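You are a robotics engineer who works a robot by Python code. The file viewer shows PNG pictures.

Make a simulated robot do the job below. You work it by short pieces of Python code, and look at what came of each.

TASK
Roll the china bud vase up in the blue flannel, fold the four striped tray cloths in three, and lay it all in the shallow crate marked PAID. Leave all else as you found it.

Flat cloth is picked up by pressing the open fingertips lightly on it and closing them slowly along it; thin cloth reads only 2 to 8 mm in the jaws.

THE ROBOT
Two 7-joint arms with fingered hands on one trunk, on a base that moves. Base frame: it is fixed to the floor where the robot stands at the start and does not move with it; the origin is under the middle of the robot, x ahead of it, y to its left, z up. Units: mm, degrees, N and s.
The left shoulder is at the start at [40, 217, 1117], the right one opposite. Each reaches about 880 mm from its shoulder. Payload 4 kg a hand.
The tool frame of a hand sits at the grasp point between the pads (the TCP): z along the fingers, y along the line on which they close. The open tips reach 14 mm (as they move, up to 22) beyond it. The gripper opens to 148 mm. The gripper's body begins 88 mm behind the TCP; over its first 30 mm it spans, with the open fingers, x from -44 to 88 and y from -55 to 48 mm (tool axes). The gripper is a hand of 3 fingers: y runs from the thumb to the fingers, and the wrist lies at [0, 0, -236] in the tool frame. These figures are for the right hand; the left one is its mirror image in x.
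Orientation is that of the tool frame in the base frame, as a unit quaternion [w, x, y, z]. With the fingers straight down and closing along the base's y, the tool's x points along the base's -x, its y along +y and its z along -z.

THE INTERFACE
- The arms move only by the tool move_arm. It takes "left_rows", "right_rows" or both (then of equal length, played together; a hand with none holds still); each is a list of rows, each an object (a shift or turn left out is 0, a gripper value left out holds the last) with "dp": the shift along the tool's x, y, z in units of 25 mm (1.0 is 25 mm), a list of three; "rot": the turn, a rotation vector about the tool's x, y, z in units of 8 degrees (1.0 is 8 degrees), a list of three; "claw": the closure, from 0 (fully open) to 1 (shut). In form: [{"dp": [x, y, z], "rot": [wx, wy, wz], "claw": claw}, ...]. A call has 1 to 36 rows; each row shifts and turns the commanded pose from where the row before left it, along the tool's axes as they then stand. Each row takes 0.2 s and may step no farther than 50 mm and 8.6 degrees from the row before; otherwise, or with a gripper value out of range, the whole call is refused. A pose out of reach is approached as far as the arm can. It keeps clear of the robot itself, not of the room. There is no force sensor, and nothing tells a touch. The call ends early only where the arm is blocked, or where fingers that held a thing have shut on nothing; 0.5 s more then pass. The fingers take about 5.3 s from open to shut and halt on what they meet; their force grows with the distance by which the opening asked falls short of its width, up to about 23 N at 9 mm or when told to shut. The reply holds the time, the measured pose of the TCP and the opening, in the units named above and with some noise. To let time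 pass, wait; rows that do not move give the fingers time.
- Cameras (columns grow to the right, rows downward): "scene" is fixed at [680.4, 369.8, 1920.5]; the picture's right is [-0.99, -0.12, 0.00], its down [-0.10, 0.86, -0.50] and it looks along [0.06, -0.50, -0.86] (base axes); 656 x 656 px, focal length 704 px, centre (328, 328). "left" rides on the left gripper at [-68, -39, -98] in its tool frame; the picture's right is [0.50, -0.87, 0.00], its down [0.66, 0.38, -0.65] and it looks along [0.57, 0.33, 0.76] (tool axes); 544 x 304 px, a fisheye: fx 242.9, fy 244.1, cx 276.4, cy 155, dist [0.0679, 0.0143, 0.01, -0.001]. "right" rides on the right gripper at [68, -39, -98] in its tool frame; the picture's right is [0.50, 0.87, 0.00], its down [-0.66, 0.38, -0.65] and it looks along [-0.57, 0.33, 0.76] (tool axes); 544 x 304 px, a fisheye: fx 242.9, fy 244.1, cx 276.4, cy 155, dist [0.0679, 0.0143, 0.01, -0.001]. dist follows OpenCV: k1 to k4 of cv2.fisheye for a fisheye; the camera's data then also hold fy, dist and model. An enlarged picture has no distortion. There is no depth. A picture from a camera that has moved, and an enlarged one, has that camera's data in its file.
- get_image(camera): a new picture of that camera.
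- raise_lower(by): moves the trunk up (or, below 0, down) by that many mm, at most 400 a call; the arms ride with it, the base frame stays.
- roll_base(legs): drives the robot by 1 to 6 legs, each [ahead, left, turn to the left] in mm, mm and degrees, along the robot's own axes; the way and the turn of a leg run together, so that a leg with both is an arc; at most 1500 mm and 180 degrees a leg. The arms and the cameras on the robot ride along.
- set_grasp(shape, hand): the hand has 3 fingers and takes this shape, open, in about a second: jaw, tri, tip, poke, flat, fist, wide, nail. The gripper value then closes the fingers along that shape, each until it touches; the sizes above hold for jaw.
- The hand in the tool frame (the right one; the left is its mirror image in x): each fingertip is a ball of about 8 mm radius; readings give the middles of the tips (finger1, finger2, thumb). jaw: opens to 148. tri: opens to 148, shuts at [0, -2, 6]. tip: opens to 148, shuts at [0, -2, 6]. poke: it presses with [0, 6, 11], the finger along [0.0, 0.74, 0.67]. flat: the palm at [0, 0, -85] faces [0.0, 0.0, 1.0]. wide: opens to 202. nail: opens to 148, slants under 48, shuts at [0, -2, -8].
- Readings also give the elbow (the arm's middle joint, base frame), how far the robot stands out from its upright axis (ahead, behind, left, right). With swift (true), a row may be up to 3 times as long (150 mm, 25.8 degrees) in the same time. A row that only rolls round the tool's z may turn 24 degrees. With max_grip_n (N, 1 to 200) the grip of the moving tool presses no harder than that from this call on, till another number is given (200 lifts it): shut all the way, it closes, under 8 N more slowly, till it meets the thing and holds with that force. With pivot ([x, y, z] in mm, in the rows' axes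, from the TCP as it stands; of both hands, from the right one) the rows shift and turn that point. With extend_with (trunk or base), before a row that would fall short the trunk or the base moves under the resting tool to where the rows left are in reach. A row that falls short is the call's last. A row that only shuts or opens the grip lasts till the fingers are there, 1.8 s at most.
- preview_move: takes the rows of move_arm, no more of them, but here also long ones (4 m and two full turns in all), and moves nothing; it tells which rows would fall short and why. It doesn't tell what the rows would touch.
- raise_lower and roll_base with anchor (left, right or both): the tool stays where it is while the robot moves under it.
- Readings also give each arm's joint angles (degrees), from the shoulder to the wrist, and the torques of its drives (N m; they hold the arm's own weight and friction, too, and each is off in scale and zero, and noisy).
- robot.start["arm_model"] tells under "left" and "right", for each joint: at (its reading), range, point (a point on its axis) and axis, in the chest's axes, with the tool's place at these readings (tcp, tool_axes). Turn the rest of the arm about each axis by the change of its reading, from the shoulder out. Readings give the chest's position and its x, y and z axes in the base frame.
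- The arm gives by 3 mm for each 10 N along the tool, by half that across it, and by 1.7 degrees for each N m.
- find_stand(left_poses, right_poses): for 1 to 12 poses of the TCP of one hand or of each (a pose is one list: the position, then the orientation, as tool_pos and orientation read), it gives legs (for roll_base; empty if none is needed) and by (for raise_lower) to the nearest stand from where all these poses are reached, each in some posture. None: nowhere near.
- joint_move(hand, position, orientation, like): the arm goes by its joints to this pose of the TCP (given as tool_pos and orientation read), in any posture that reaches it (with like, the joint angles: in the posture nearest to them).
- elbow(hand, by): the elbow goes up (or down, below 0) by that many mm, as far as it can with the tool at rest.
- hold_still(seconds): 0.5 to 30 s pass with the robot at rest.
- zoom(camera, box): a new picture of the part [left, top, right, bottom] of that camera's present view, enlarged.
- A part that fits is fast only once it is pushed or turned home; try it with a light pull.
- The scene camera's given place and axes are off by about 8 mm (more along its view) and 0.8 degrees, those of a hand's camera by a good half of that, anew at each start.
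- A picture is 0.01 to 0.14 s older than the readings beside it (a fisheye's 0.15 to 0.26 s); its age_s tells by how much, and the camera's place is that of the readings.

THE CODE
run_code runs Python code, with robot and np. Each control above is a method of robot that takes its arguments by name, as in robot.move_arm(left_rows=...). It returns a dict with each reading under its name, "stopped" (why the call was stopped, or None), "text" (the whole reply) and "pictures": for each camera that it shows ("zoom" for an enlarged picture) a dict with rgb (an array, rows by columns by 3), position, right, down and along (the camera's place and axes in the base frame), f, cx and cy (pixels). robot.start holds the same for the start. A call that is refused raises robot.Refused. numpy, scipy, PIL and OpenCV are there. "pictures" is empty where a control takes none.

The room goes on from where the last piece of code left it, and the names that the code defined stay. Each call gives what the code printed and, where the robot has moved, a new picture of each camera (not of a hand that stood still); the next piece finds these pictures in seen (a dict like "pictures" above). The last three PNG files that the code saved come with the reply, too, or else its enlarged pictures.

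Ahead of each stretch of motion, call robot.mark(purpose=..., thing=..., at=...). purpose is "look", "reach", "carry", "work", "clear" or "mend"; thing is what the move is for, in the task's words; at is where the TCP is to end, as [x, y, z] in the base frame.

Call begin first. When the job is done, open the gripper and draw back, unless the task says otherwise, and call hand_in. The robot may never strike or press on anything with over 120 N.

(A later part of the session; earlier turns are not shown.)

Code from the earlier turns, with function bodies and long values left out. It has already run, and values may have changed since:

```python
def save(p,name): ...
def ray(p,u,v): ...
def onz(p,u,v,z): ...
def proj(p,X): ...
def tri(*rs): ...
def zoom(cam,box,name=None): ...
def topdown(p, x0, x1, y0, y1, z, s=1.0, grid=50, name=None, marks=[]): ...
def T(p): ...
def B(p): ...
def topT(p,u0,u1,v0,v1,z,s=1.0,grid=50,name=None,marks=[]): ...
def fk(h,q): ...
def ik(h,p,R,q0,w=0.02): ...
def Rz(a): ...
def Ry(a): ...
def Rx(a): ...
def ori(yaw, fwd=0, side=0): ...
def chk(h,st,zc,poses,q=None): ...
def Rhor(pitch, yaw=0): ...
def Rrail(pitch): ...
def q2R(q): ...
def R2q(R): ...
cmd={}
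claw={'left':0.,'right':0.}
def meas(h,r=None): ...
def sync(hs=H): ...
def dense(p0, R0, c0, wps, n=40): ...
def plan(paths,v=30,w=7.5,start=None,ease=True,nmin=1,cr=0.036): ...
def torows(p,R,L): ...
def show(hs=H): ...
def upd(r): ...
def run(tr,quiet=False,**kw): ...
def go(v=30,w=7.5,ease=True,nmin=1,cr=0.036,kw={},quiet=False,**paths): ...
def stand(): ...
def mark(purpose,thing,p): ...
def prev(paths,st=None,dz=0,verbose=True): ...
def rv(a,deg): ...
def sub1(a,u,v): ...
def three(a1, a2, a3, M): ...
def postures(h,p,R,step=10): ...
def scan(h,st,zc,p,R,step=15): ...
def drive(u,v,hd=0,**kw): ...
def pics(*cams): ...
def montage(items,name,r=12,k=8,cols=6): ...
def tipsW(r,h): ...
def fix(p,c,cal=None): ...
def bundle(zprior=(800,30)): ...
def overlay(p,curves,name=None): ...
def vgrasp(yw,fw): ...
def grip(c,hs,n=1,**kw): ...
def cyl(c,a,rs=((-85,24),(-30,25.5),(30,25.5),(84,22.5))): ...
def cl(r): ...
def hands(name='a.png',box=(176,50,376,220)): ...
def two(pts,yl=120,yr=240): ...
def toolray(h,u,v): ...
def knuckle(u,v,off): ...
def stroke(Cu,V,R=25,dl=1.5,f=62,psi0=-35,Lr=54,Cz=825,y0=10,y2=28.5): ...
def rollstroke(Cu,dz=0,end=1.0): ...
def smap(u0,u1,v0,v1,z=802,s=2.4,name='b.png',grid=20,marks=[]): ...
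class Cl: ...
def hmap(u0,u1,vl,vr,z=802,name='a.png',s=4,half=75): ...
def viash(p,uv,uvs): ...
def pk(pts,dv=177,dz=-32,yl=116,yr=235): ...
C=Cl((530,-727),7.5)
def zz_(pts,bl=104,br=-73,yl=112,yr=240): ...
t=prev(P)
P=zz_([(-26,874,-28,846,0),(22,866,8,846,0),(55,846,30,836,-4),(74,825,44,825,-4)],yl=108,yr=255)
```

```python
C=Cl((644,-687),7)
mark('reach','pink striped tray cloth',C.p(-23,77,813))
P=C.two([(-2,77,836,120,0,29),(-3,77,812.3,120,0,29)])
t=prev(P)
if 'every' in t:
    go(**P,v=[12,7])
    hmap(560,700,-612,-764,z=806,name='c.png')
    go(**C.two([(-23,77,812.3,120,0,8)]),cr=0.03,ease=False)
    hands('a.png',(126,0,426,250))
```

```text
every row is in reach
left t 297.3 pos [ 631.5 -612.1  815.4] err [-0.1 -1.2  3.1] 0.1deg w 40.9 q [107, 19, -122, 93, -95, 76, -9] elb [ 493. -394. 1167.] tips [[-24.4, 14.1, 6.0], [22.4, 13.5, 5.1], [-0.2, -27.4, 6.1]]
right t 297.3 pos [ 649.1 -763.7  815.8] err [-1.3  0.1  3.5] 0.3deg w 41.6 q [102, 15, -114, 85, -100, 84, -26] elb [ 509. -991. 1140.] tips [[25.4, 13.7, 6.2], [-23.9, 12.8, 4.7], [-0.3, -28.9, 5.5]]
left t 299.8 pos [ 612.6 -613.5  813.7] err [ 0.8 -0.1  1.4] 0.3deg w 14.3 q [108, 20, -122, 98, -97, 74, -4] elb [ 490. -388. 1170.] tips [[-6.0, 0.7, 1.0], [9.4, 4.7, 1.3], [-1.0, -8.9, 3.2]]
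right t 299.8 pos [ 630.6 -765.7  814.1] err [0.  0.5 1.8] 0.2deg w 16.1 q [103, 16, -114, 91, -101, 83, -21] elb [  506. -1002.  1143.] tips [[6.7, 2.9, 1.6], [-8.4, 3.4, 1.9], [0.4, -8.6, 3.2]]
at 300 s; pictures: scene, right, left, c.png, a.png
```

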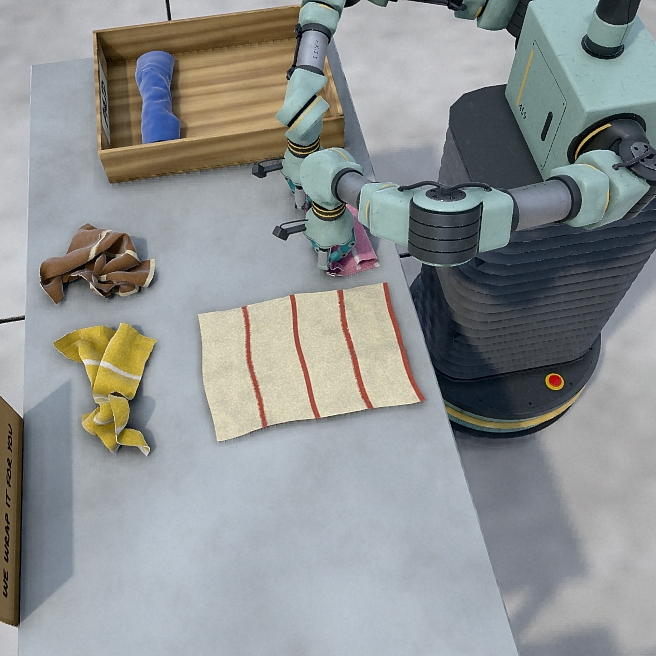

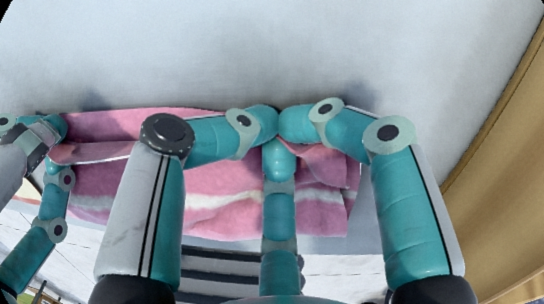

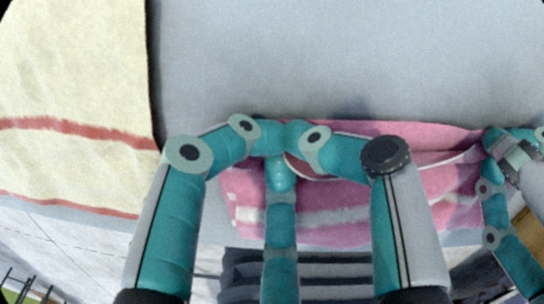

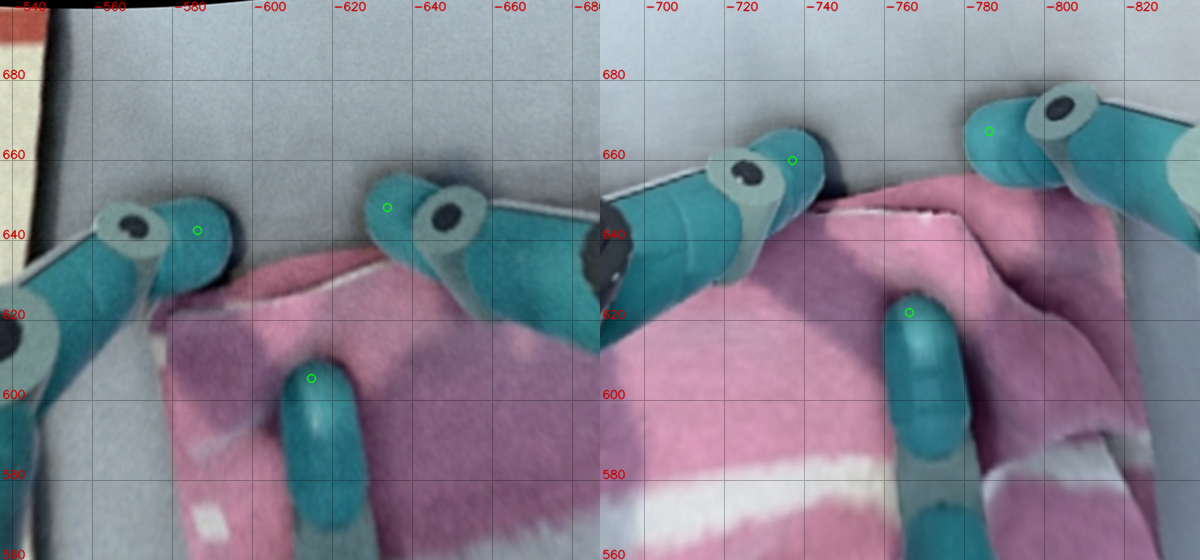

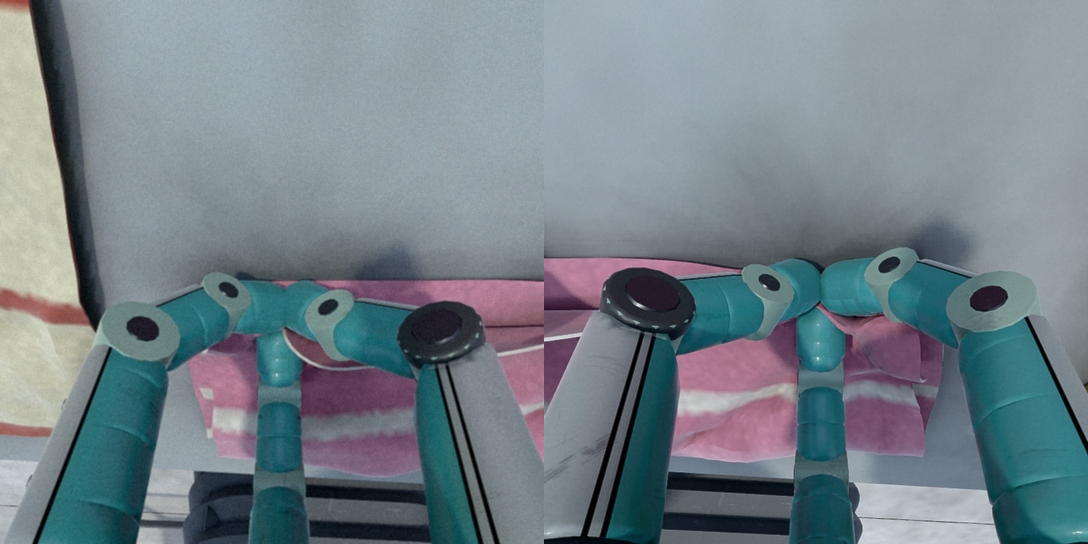

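```python
mark('carry','pink striped tray cloth',C.p(-50,77,945))
go(**C.two([(-28,77,835,120,5,None),(-45,77,875,120,12,None)]),v=10)
zoom('scene',[280,160,420,300],'b.png');hands('a.png',(126,0,426,250))
```

```text
left t 302.1 pos [ 590.  -616.7  874.4] err [ 0.  -0.7 -0.6] 0.2deg w 14.3 q [118, 22, -122, 114, -106, 73, 13] elb [ 466. -382. 1230.] tips [[-4.6, 0.1, 1.0], [9.4, 4.7, 1.3], [-1.0, -8.9, 3.2]]
right t 302.1 pos [ 608.  -768.8  876. ] err [-0.7  0.1  1. ] 0.2deg w 15.7 q [111, 22, -112, 109, -111, 81, -5] elb [  485. -1033.  1192.] tips [[6.7, 2.9, 1.6], [-8.4, 3.4, 1.9], [0.4, -8.6, 3.2]]
at 302 s; pictures: scene, right, left, b.png, a.png
```

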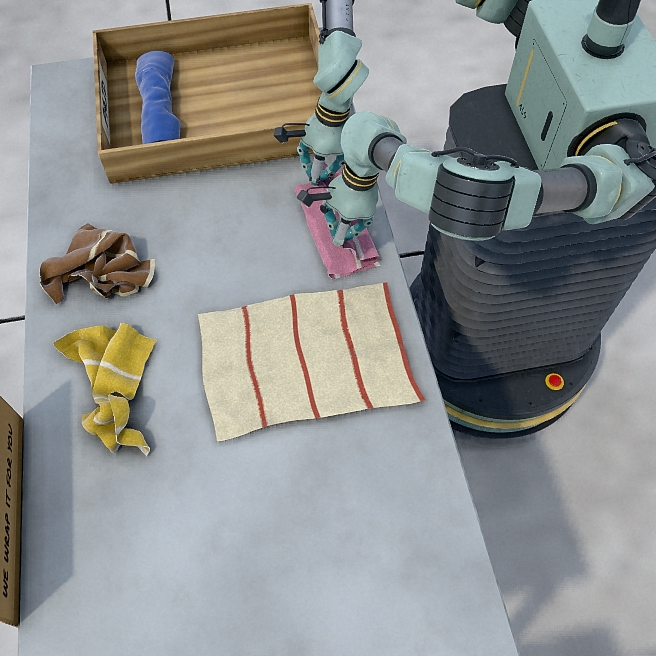

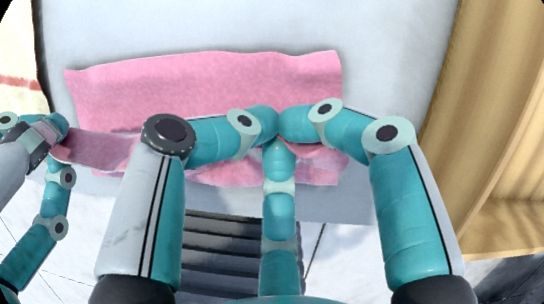

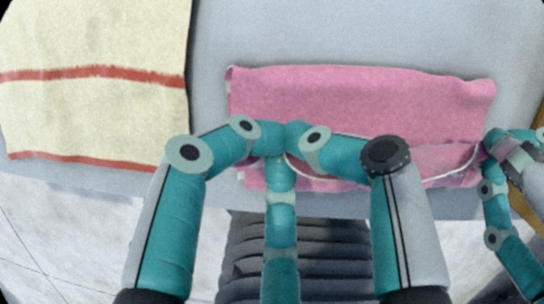

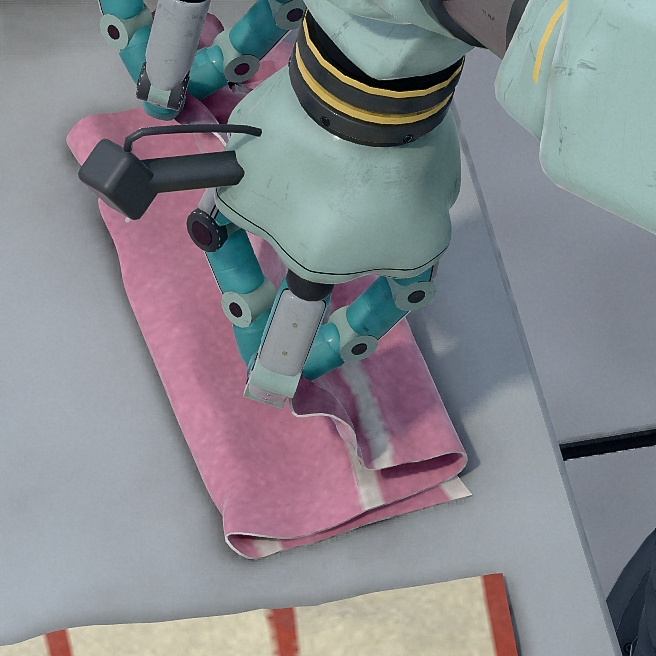

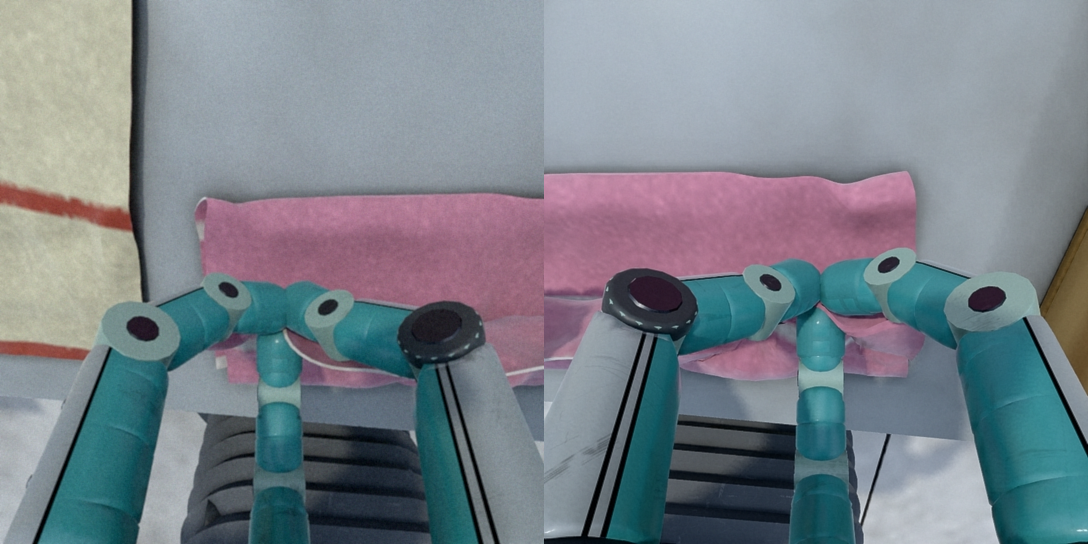

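```python
mark('mend','pink striped tray cloth',C.p(-30,77,813))
go(**C.two([(-26,80,850,120,15,None),(-12,81,828,120,18,None)]),v=10,quiet=True)
go(**C.two([(-8,82,829,120,16,20),(-14,84,848,120,4,34),(-30,84,846,120,0,41)]),v=8,cr=0.045)
hmap(500,700,-606,-774,z=807,s=3,half=100,name='c.png');zoom('scene',[280,160,420,300],'b.png');
```

```text
left t 307.3 pos [ 604.2 -607.3  845.8] err [ 0.2 -0.  -0.2] 0.3deg w 64.8 q [112, 22, -122, 101, -94, 76, -5] elb [ 479. -379. 1195.] tips [[-35.2, 20.6, 6.1], [34.8, 19.9, 6.1], [-0.3, -40.7, 6.3]]
right t 307.3 pos [ 624.1 -774.4  846.5] err [-0.4 -0.4  0.5] 0.3deg w 64.4 q [106, 18, -113, 93, -100, 85, -22] elb [  499. -1014.  1165.] tips [[34.5, 19.9, 6.1], [-34.4, 19.6, 5.4], [0.5, -41.1, 6.2]]
at 307 s; pictures: scene, right, left, c.png, b.png
```

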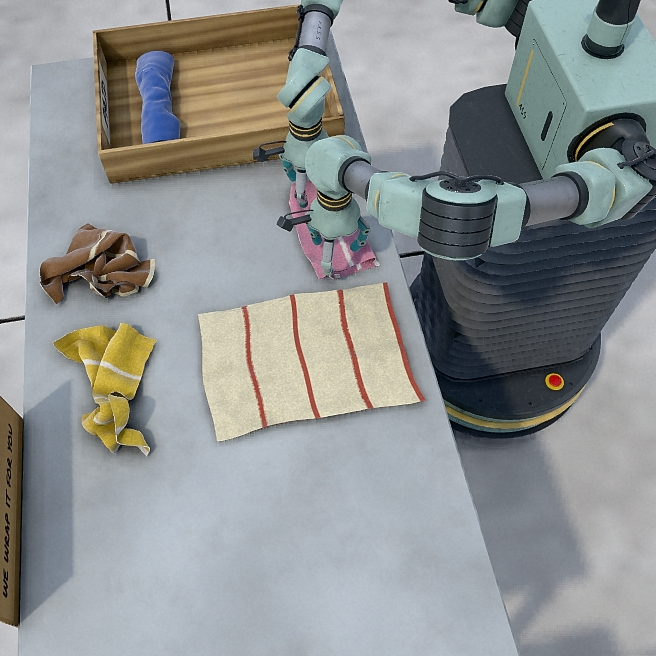

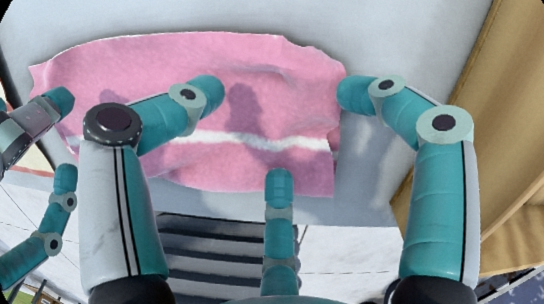

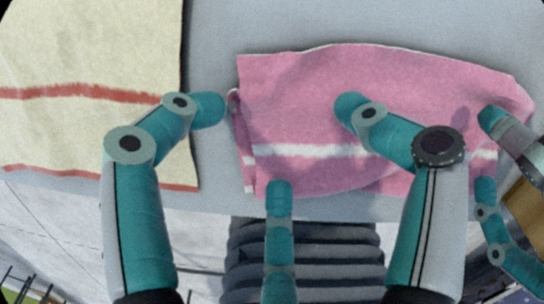

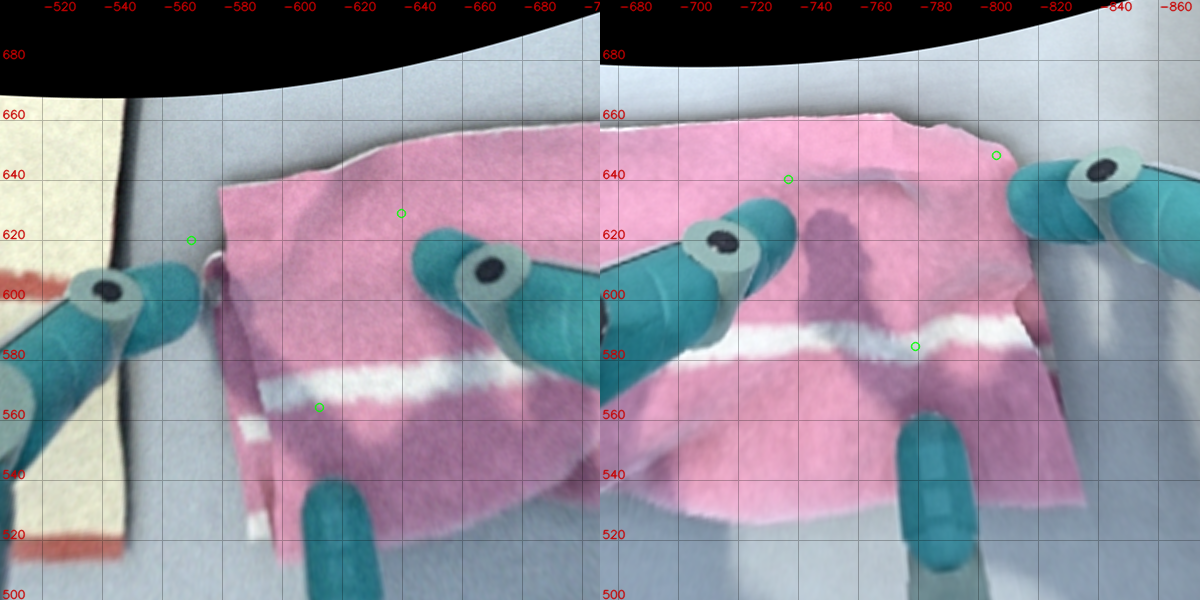

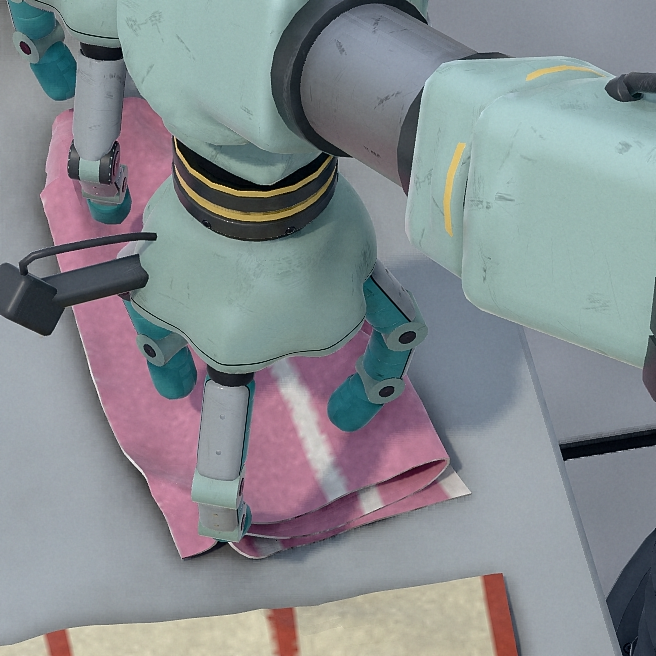

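```python
C=Cl((630,-693),8)
mark('reach','pink striped tray cloth',C.p(-30,79,812))
go(**C.two([(-13,80,822,120,1,42),(-13,80,809,120,1,42)]),v=[10,5])
go(**C.two([(-22,80,809,120,1,26)]),cr=0.03,ease=False)
hands('a.png',(126,0,426,250));zoom('scene',[280,180,400,300],'b.png');
```

```text
left t 309.2 pos [ 605.1 -616.5  815.8] err [-0.9 -0.9  6.8] 0.7deg w 66.8 q [109, 20, -123, 99, -95, 73, -2] elb [ 490. -392. 1177.] tips [[-36.0, 19.4, 6.1], [34.8, 21.4, 5.8], [-0.3, -40.7, 6.3]]
right t 309.2 pos [ 627.4 -773.9  815.9] err [-0.9  0.1  6.9] 0.5deg w 66.8 q [103, 18, -114, 92, -102, 82, -22] elb [  504. -1010.  1144.] tips [[36.2, 21.4, 6.0], [-35.2, 21.2, 4.7], [0.5, -41.1, 6.2]]
left t 311.5 pos [ 598.3 -620.2  813.1] err [ 1.2 -3.4  4.1] 0.9deg w 31.8 q [109, 20, -123, 102, -98, 71, 2] elb [ 489. -390. 1178.] tips [[-11.0, 6.5, 1.5], [11.4, 5.9, 1.6], [0.5, -21.1, 2.8]]
right t 311.5 pos [ 619.3 -772.7  813.4] err [-0.1  2.5  4.4] 0.6deg w 31.8 q [103, 19, -114, 96, -104, 81, -18] elb [  502. -1016.  1145.] tips [[10.8, 4.8, 1.6], [-12.1, 4.2, 1.0], [-0.4, -20.2, 3.6]]
at 312 s; pictures: scene, right, left, a.png, b.png
```

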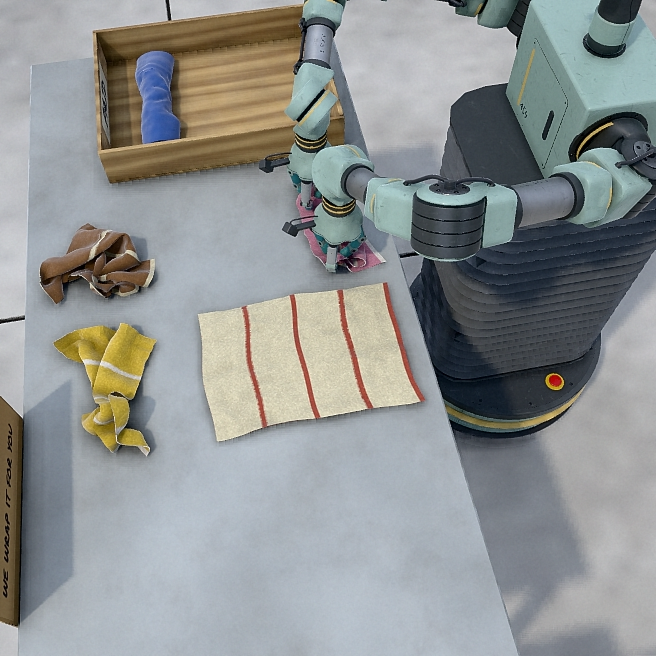

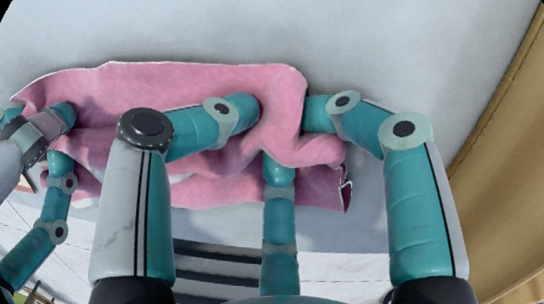

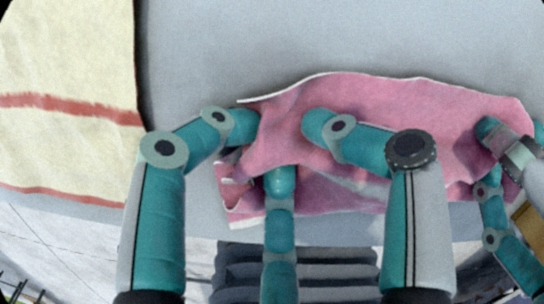

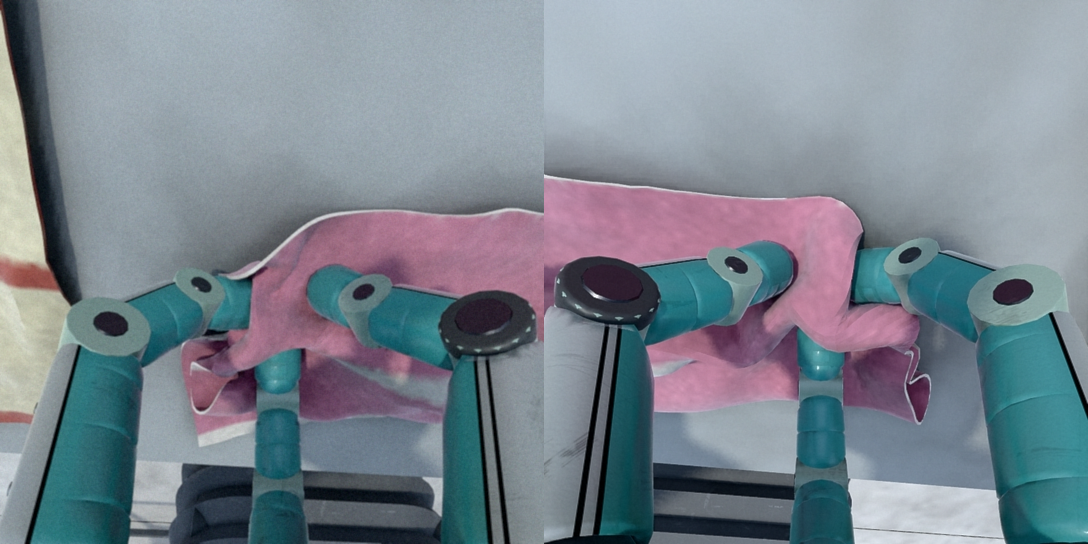

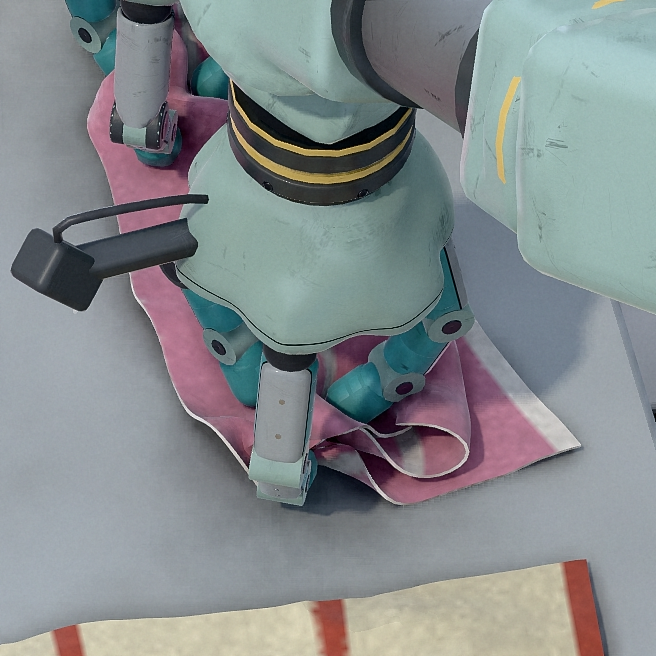

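```python
show()
print(stand())
print(cmd, claw)
import inspect
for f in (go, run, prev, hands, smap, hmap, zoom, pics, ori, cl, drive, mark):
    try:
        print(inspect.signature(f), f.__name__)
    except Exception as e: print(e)
smap(450,1200,250,-1320,805,0.9,'m.png')
hands('h.png')
```

```text
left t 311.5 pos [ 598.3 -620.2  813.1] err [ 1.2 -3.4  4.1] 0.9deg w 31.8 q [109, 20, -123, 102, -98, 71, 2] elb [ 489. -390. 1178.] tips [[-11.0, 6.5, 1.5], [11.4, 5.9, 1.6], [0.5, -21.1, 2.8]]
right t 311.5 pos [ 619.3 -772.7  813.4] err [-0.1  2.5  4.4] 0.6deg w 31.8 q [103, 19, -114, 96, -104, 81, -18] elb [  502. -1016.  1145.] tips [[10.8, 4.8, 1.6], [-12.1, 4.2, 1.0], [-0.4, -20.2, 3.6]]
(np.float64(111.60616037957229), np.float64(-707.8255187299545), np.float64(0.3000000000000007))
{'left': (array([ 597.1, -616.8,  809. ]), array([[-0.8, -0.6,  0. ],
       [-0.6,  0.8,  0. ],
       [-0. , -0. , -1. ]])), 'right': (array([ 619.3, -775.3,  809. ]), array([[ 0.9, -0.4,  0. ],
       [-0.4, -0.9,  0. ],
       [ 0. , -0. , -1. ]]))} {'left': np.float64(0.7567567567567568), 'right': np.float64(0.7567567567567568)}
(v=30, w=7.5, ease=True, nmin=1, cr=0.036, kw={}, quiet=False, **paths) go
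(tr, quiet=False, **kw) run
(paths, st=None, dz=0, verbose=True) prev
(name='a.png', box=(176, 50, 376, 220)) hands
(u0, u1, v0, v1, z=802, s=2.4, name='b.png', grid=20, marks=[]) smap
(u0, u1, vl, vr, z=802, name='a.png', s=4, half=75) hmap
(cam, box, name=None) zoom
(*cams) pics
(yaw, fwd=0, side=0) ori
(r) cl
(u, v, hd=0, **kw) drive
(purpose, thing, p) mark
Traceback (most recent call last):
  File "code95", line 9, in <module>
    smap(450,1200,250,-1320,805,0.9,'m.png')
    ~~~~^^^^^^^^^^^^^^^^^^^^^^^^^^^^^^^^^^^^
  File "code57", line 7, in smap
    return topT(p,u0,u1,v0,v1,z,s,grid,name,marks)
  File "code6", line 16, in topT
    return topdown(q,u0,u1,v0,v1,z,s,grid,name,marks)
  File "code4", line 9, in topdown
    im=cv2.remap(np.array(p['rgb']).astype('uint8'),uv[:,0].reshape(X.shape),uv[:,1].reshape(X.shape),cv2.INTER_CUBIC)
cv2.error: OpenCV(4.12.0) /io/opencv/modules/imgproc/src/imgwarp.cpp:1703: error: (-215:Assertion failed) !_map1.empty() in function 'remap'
at 312 s; pictures: 451_zoom.png
```

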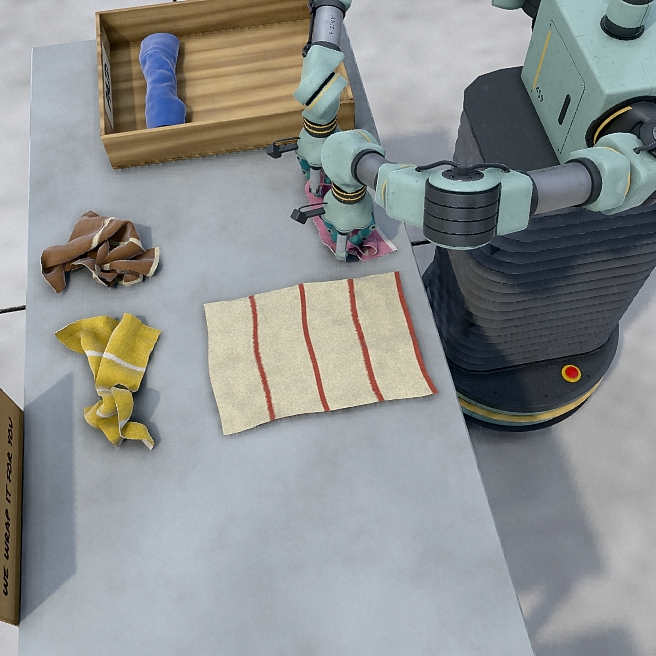

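```python
pics('left','right')
```

```text
at 312 s; pictures: none, as the robot has not moved
```

```python
hands('h.png',box=(96,10,456,300))
smap(450,900,-950,-450,805,2,'m.png')
```

```text
at 312 s; pictures: h.png, m.png
```

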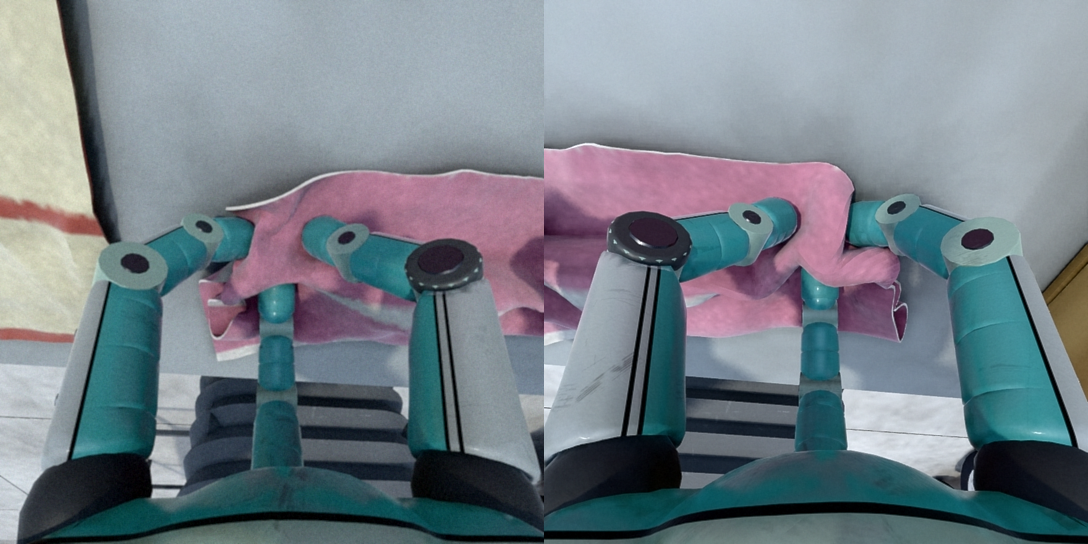

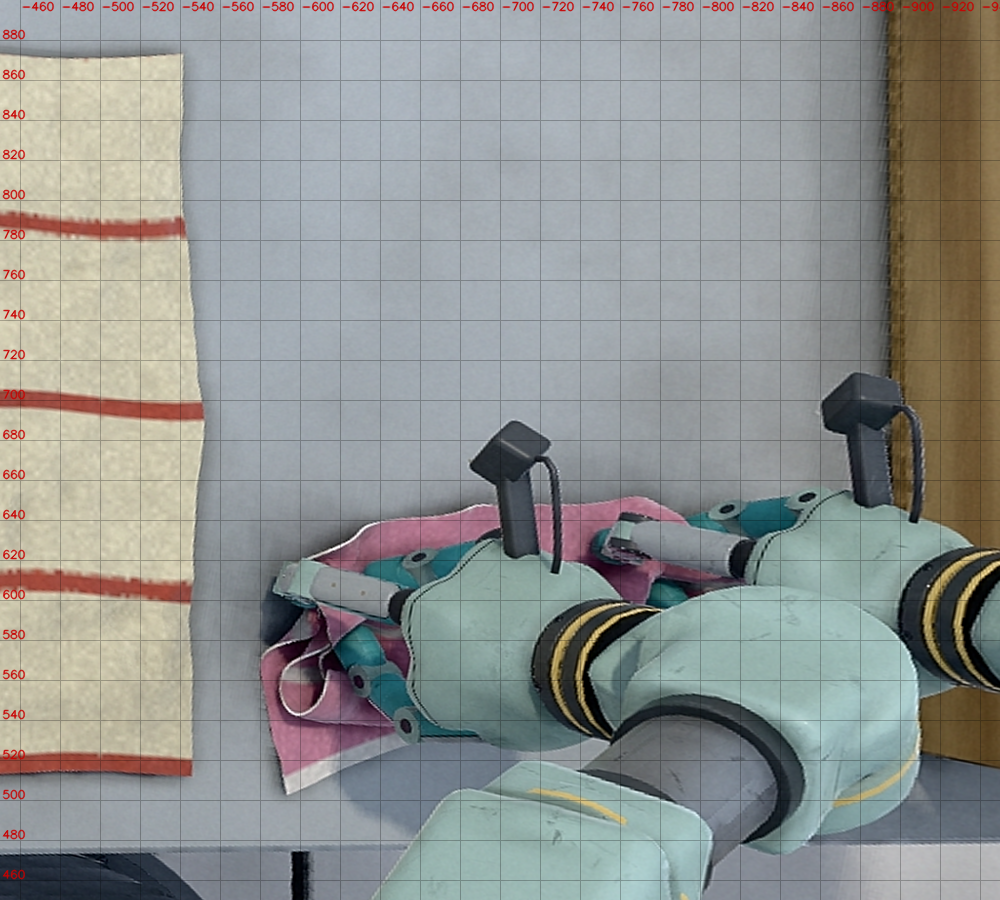

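```python
C=Cl((630,-693),8)
mark('reach','pink tray cloth (folded)',cmd['left'][0])
L=cmd['left'];Rr=cmd['right']
go(left=[(L[0]+[0,0,5],None,1)],right=[(Rr[0]+[0,0,5],None,1)],cr=0.035,ease=False)
mark('carry','pink tray cloth (folded)',L[0]+[0,0,60])
go(left=[(L[0]+[0,5,60],None,1)],right=[(Rr[0]+[0,-5,60],None,1)],v=15)
hands('h.png',box=(96,10,456,300))
zoom('scene',(260,120,460,320),'z.png')
```

```text
left t 314.3 pos [ 597.6 -620.4  814.7] err [ 0.5 -3.6  0.7] 0.6deg w 21.0 q [109, 20, -123, 102, -97, 71, 2] elb [ 488. -391. 1179.] tips [[-9.1, 2.0, 2.1], [8.5, 1.4, 0.7], [0.3, -14.9, 3.7]]
right t 314.3 pos [ 618.2 -772.5  816.2] err [-1.2  2.8  2.2] 0.5deg w 22.4 q [103, 19, -114, 96, -103, 81, -18] elb [  502. -1016.  1147.] tips [[9.1, 3.4, 1.3], [-10.1, 3.7, 2.3], [0.4, -15.7, 4.2]]
left t 316.0 pos [ 596.6 -617.2  868.8] err [-0.5 -5.3 -0.2] 0.7deg w 19.2 q [115, 22, -121, 103, -93, 76, -2] elb [ 474. -382. 1213.] tips [[-8.3, 1.8, 2.6], [7.6, -0.4, 2.2], [-0.1, -14.9, 4.5]]
right t 316.0 pos [ 617.6 -776.   869.7] err [-1.8  4.3  0.7] 0.5deg w 21.3 q [109, 20, -112, 96, -100, 86, -22] elb [  492. -1022.  1181.] tips [[7.9, 0.7, 0.9], [-9.9, 3.1, 2.9], [0.4, -15.7, 4.2]]
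at 316 s; pictures: scene, right, left, h.png, z.png
```

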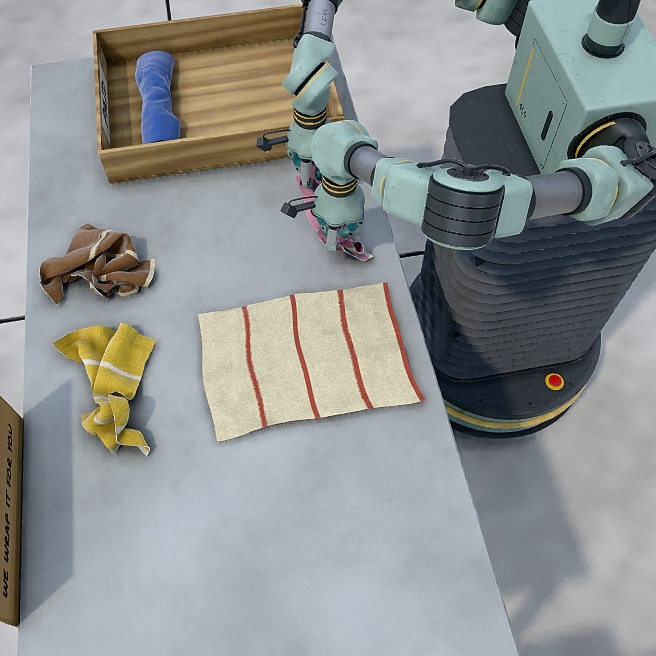

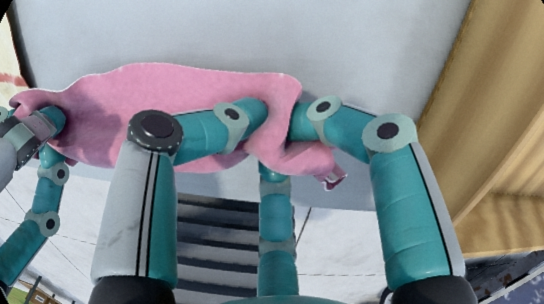

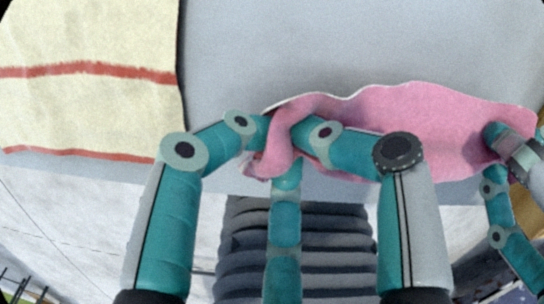

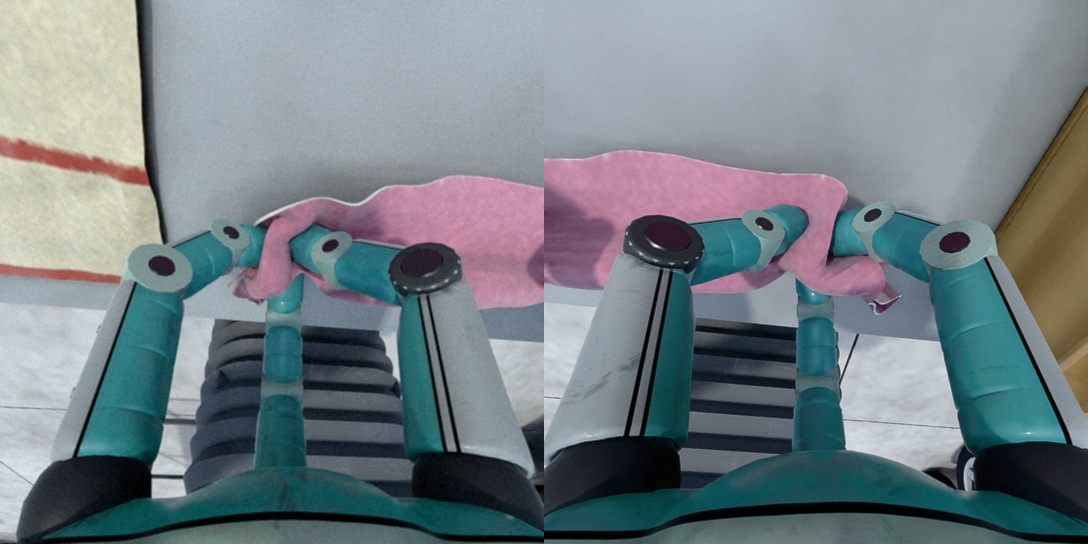

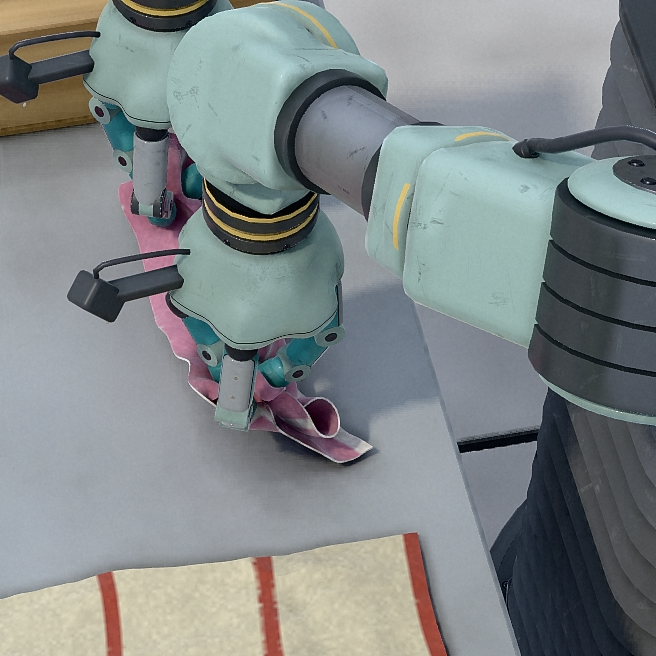

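```python
C=Cl((630,-700),0)
P=C.two([(0,80,1035,120,1,None)])
print(P)
t=prev(P)
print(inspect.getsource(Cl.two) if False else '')
```

```text
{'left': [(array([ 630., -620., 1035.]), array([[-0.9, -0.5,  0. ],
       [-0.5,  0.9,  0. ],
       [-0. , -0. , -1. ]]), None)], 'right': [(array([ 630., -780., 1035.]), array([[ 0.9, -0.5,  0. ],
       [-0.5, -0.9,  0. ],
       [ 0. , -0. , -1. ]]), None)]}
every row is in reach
at 316 s; pictures: scene
```

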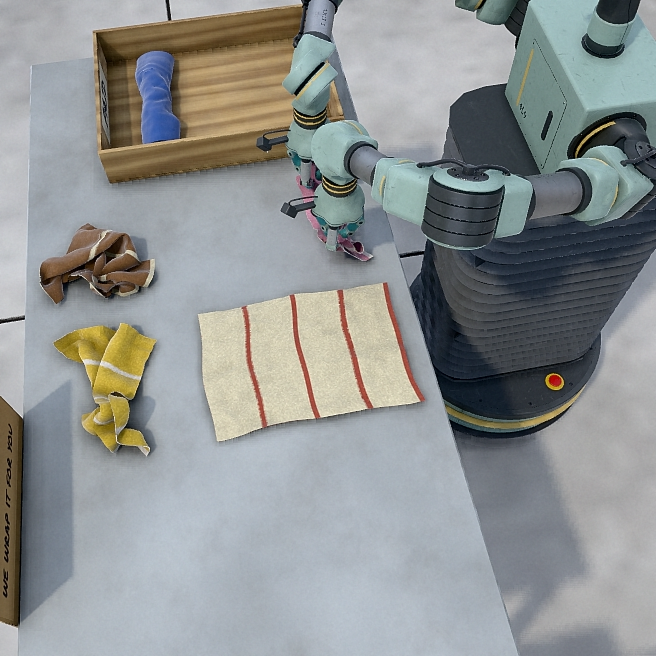

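```python
P=C.two([(0,80,1030,120,1,None)])
mark('carry','pink tray cloth (folded)',P['left'][0][0])
go(**P,v=25)
hands('h.png',box=(96,10,456,300))
zoom('scene',(260,110,460,310),'z.png')
```

```text
left t 318.5 pos [ 629.2 -623.3 1029.3] err [-0.8 -3.3 -0.7] 0.5deg w 18.9 q [128, 18, -117, 85, -83, 97, -34] elb [ 439. -407. 1288.] tips [[-8.3, 1.8, 2.6], [8.0, -0.6, 0.9], [0.4, -13.3, 4.0]]
right t 318.5 pos [ 629.5 -778.4 1029.8] err [-0.5  1.6 -0.2] 0.1deg w 20.6 q [124, 17, -110, 83, -90, 104, -33] elb [  457. -1005.  1269.] tips [[7.9, 0.7, 0.9], [-9.9, 3.1, 2.9], [-0.4, -14.6, 4.2]]
at 319 s; pictures: scene, right, left, h.png, z.png
```

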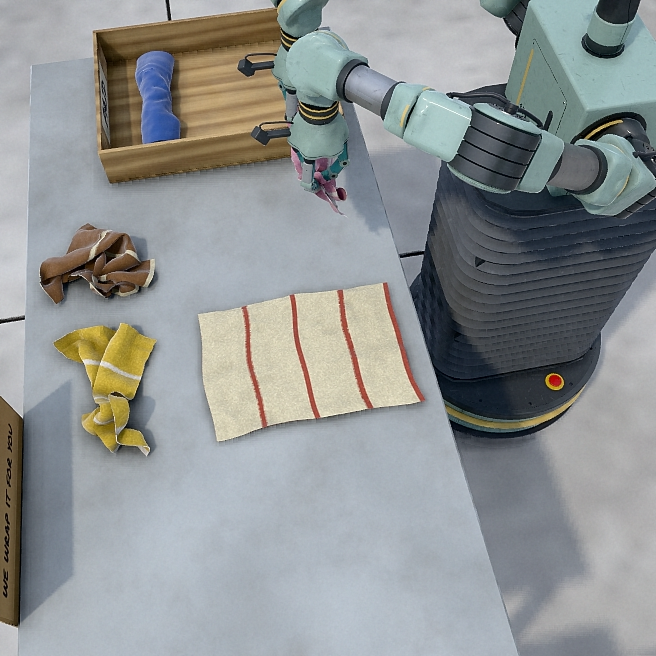

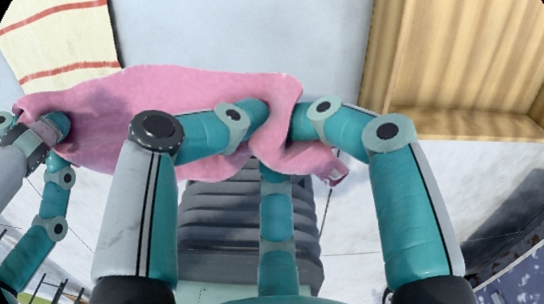

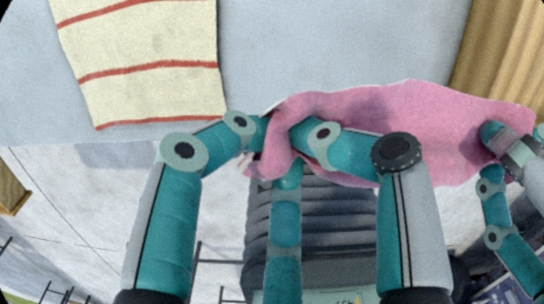

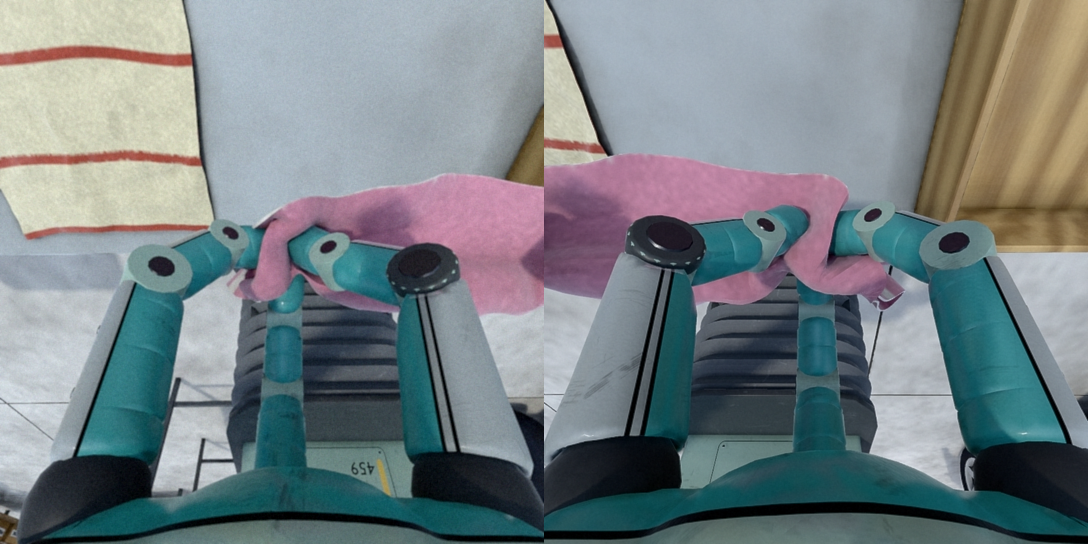

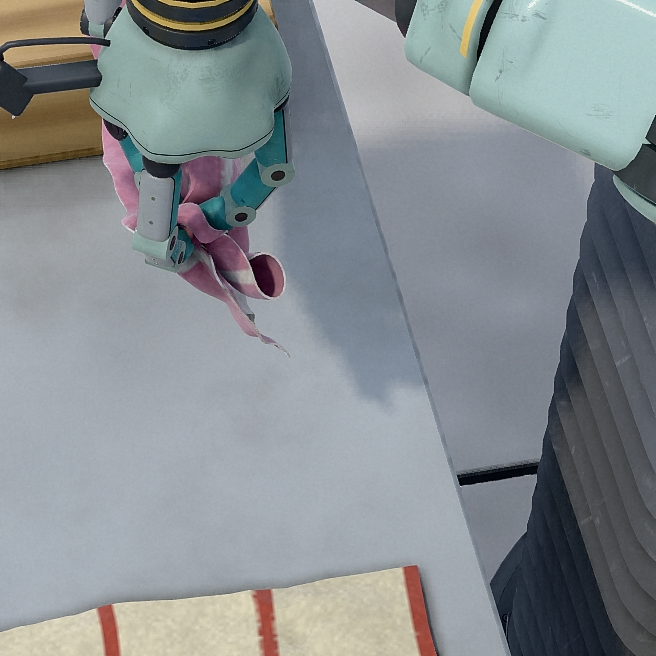

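```python
mark('carry','pink tray cloth (folded)',np.array([690,-1010,1030.]))
drive(172,-1096)
sync()
print(stand())
C=Cl((700,-1090),0)
P=C.two([(10,79,930,120,1,None),(40,79,880,120,1,None),(70,79,845,120,1,None),(95,79,828,120,1,None)])
t=prev(P)
```

```text
stand [  173.1 -1097.3     0. ] [620.0, 280.0, 380.0, 370.0]
(np.float64(173.07431374456448), np.float64(-1097.3168101883102), np.float64(0.0))
every row is in reach
at 322 s; pictures: scene, right, left
```

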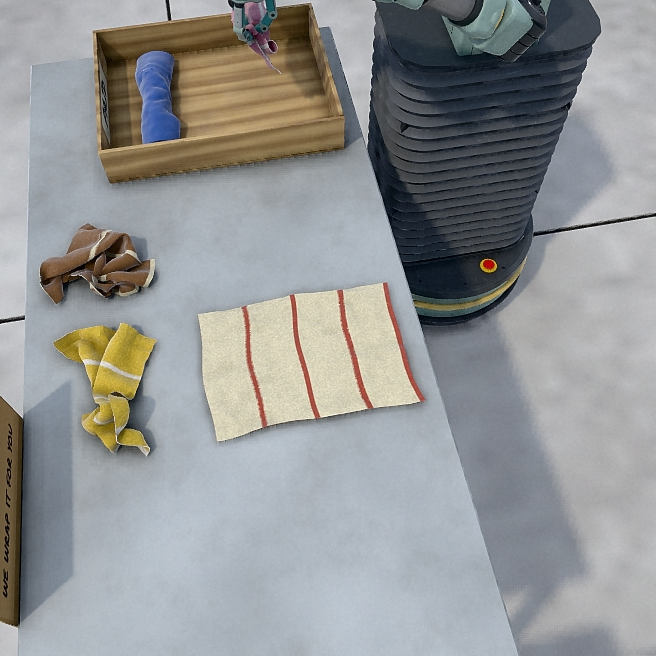

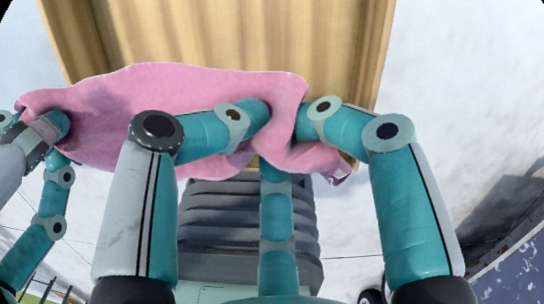

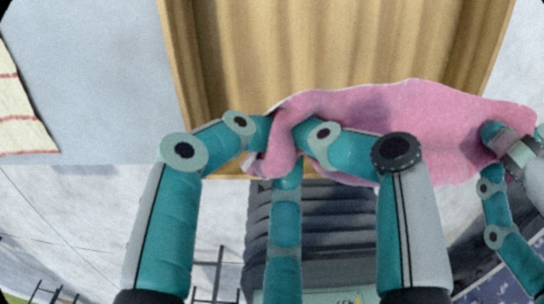

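```python
P=C.two([(-20,79,925,120,1,None),(10,79,885,120,1,None),(55,79,852,120,1,None),(95,79,832,120,1,None)])
mark('carry','pink tray cloth (folded)',P['left'][-1][0])
go(**P,v=[25,14,12,10])
hands('h.png',box=(96,10,456,300))
zoom('scene',(140,0,340,200),'z.png')
```

```text
left t 325.8 pos [  795.1 -1012.7   832.4] err [ 0.1 -1.7  0.4] 0.7deg w 18.9 q [103, 10, -121, 61, -89, 84, -40] elb [ 571. -845. 1145.] tips [[-8.3, 1.8, 2.6], [8.0, -0.6, 0.9], [0.4, -13.3, 4.0]]
right t 325.8 pos [  795.1 -1166.3   832.1] err [0.1 2.7 0.1] 0.2deg w 19.9 q [100, 8, -115, 59, -96, 89, -40] elb [  575. -1342.  1129.] tips [[8.4, 1.5, 1.1], [-10.4, 2.6, 2.8], [-0.4, -14.6, 4.2]]
at 326 s; pictures: scene, right, left, h.png, z.png
```

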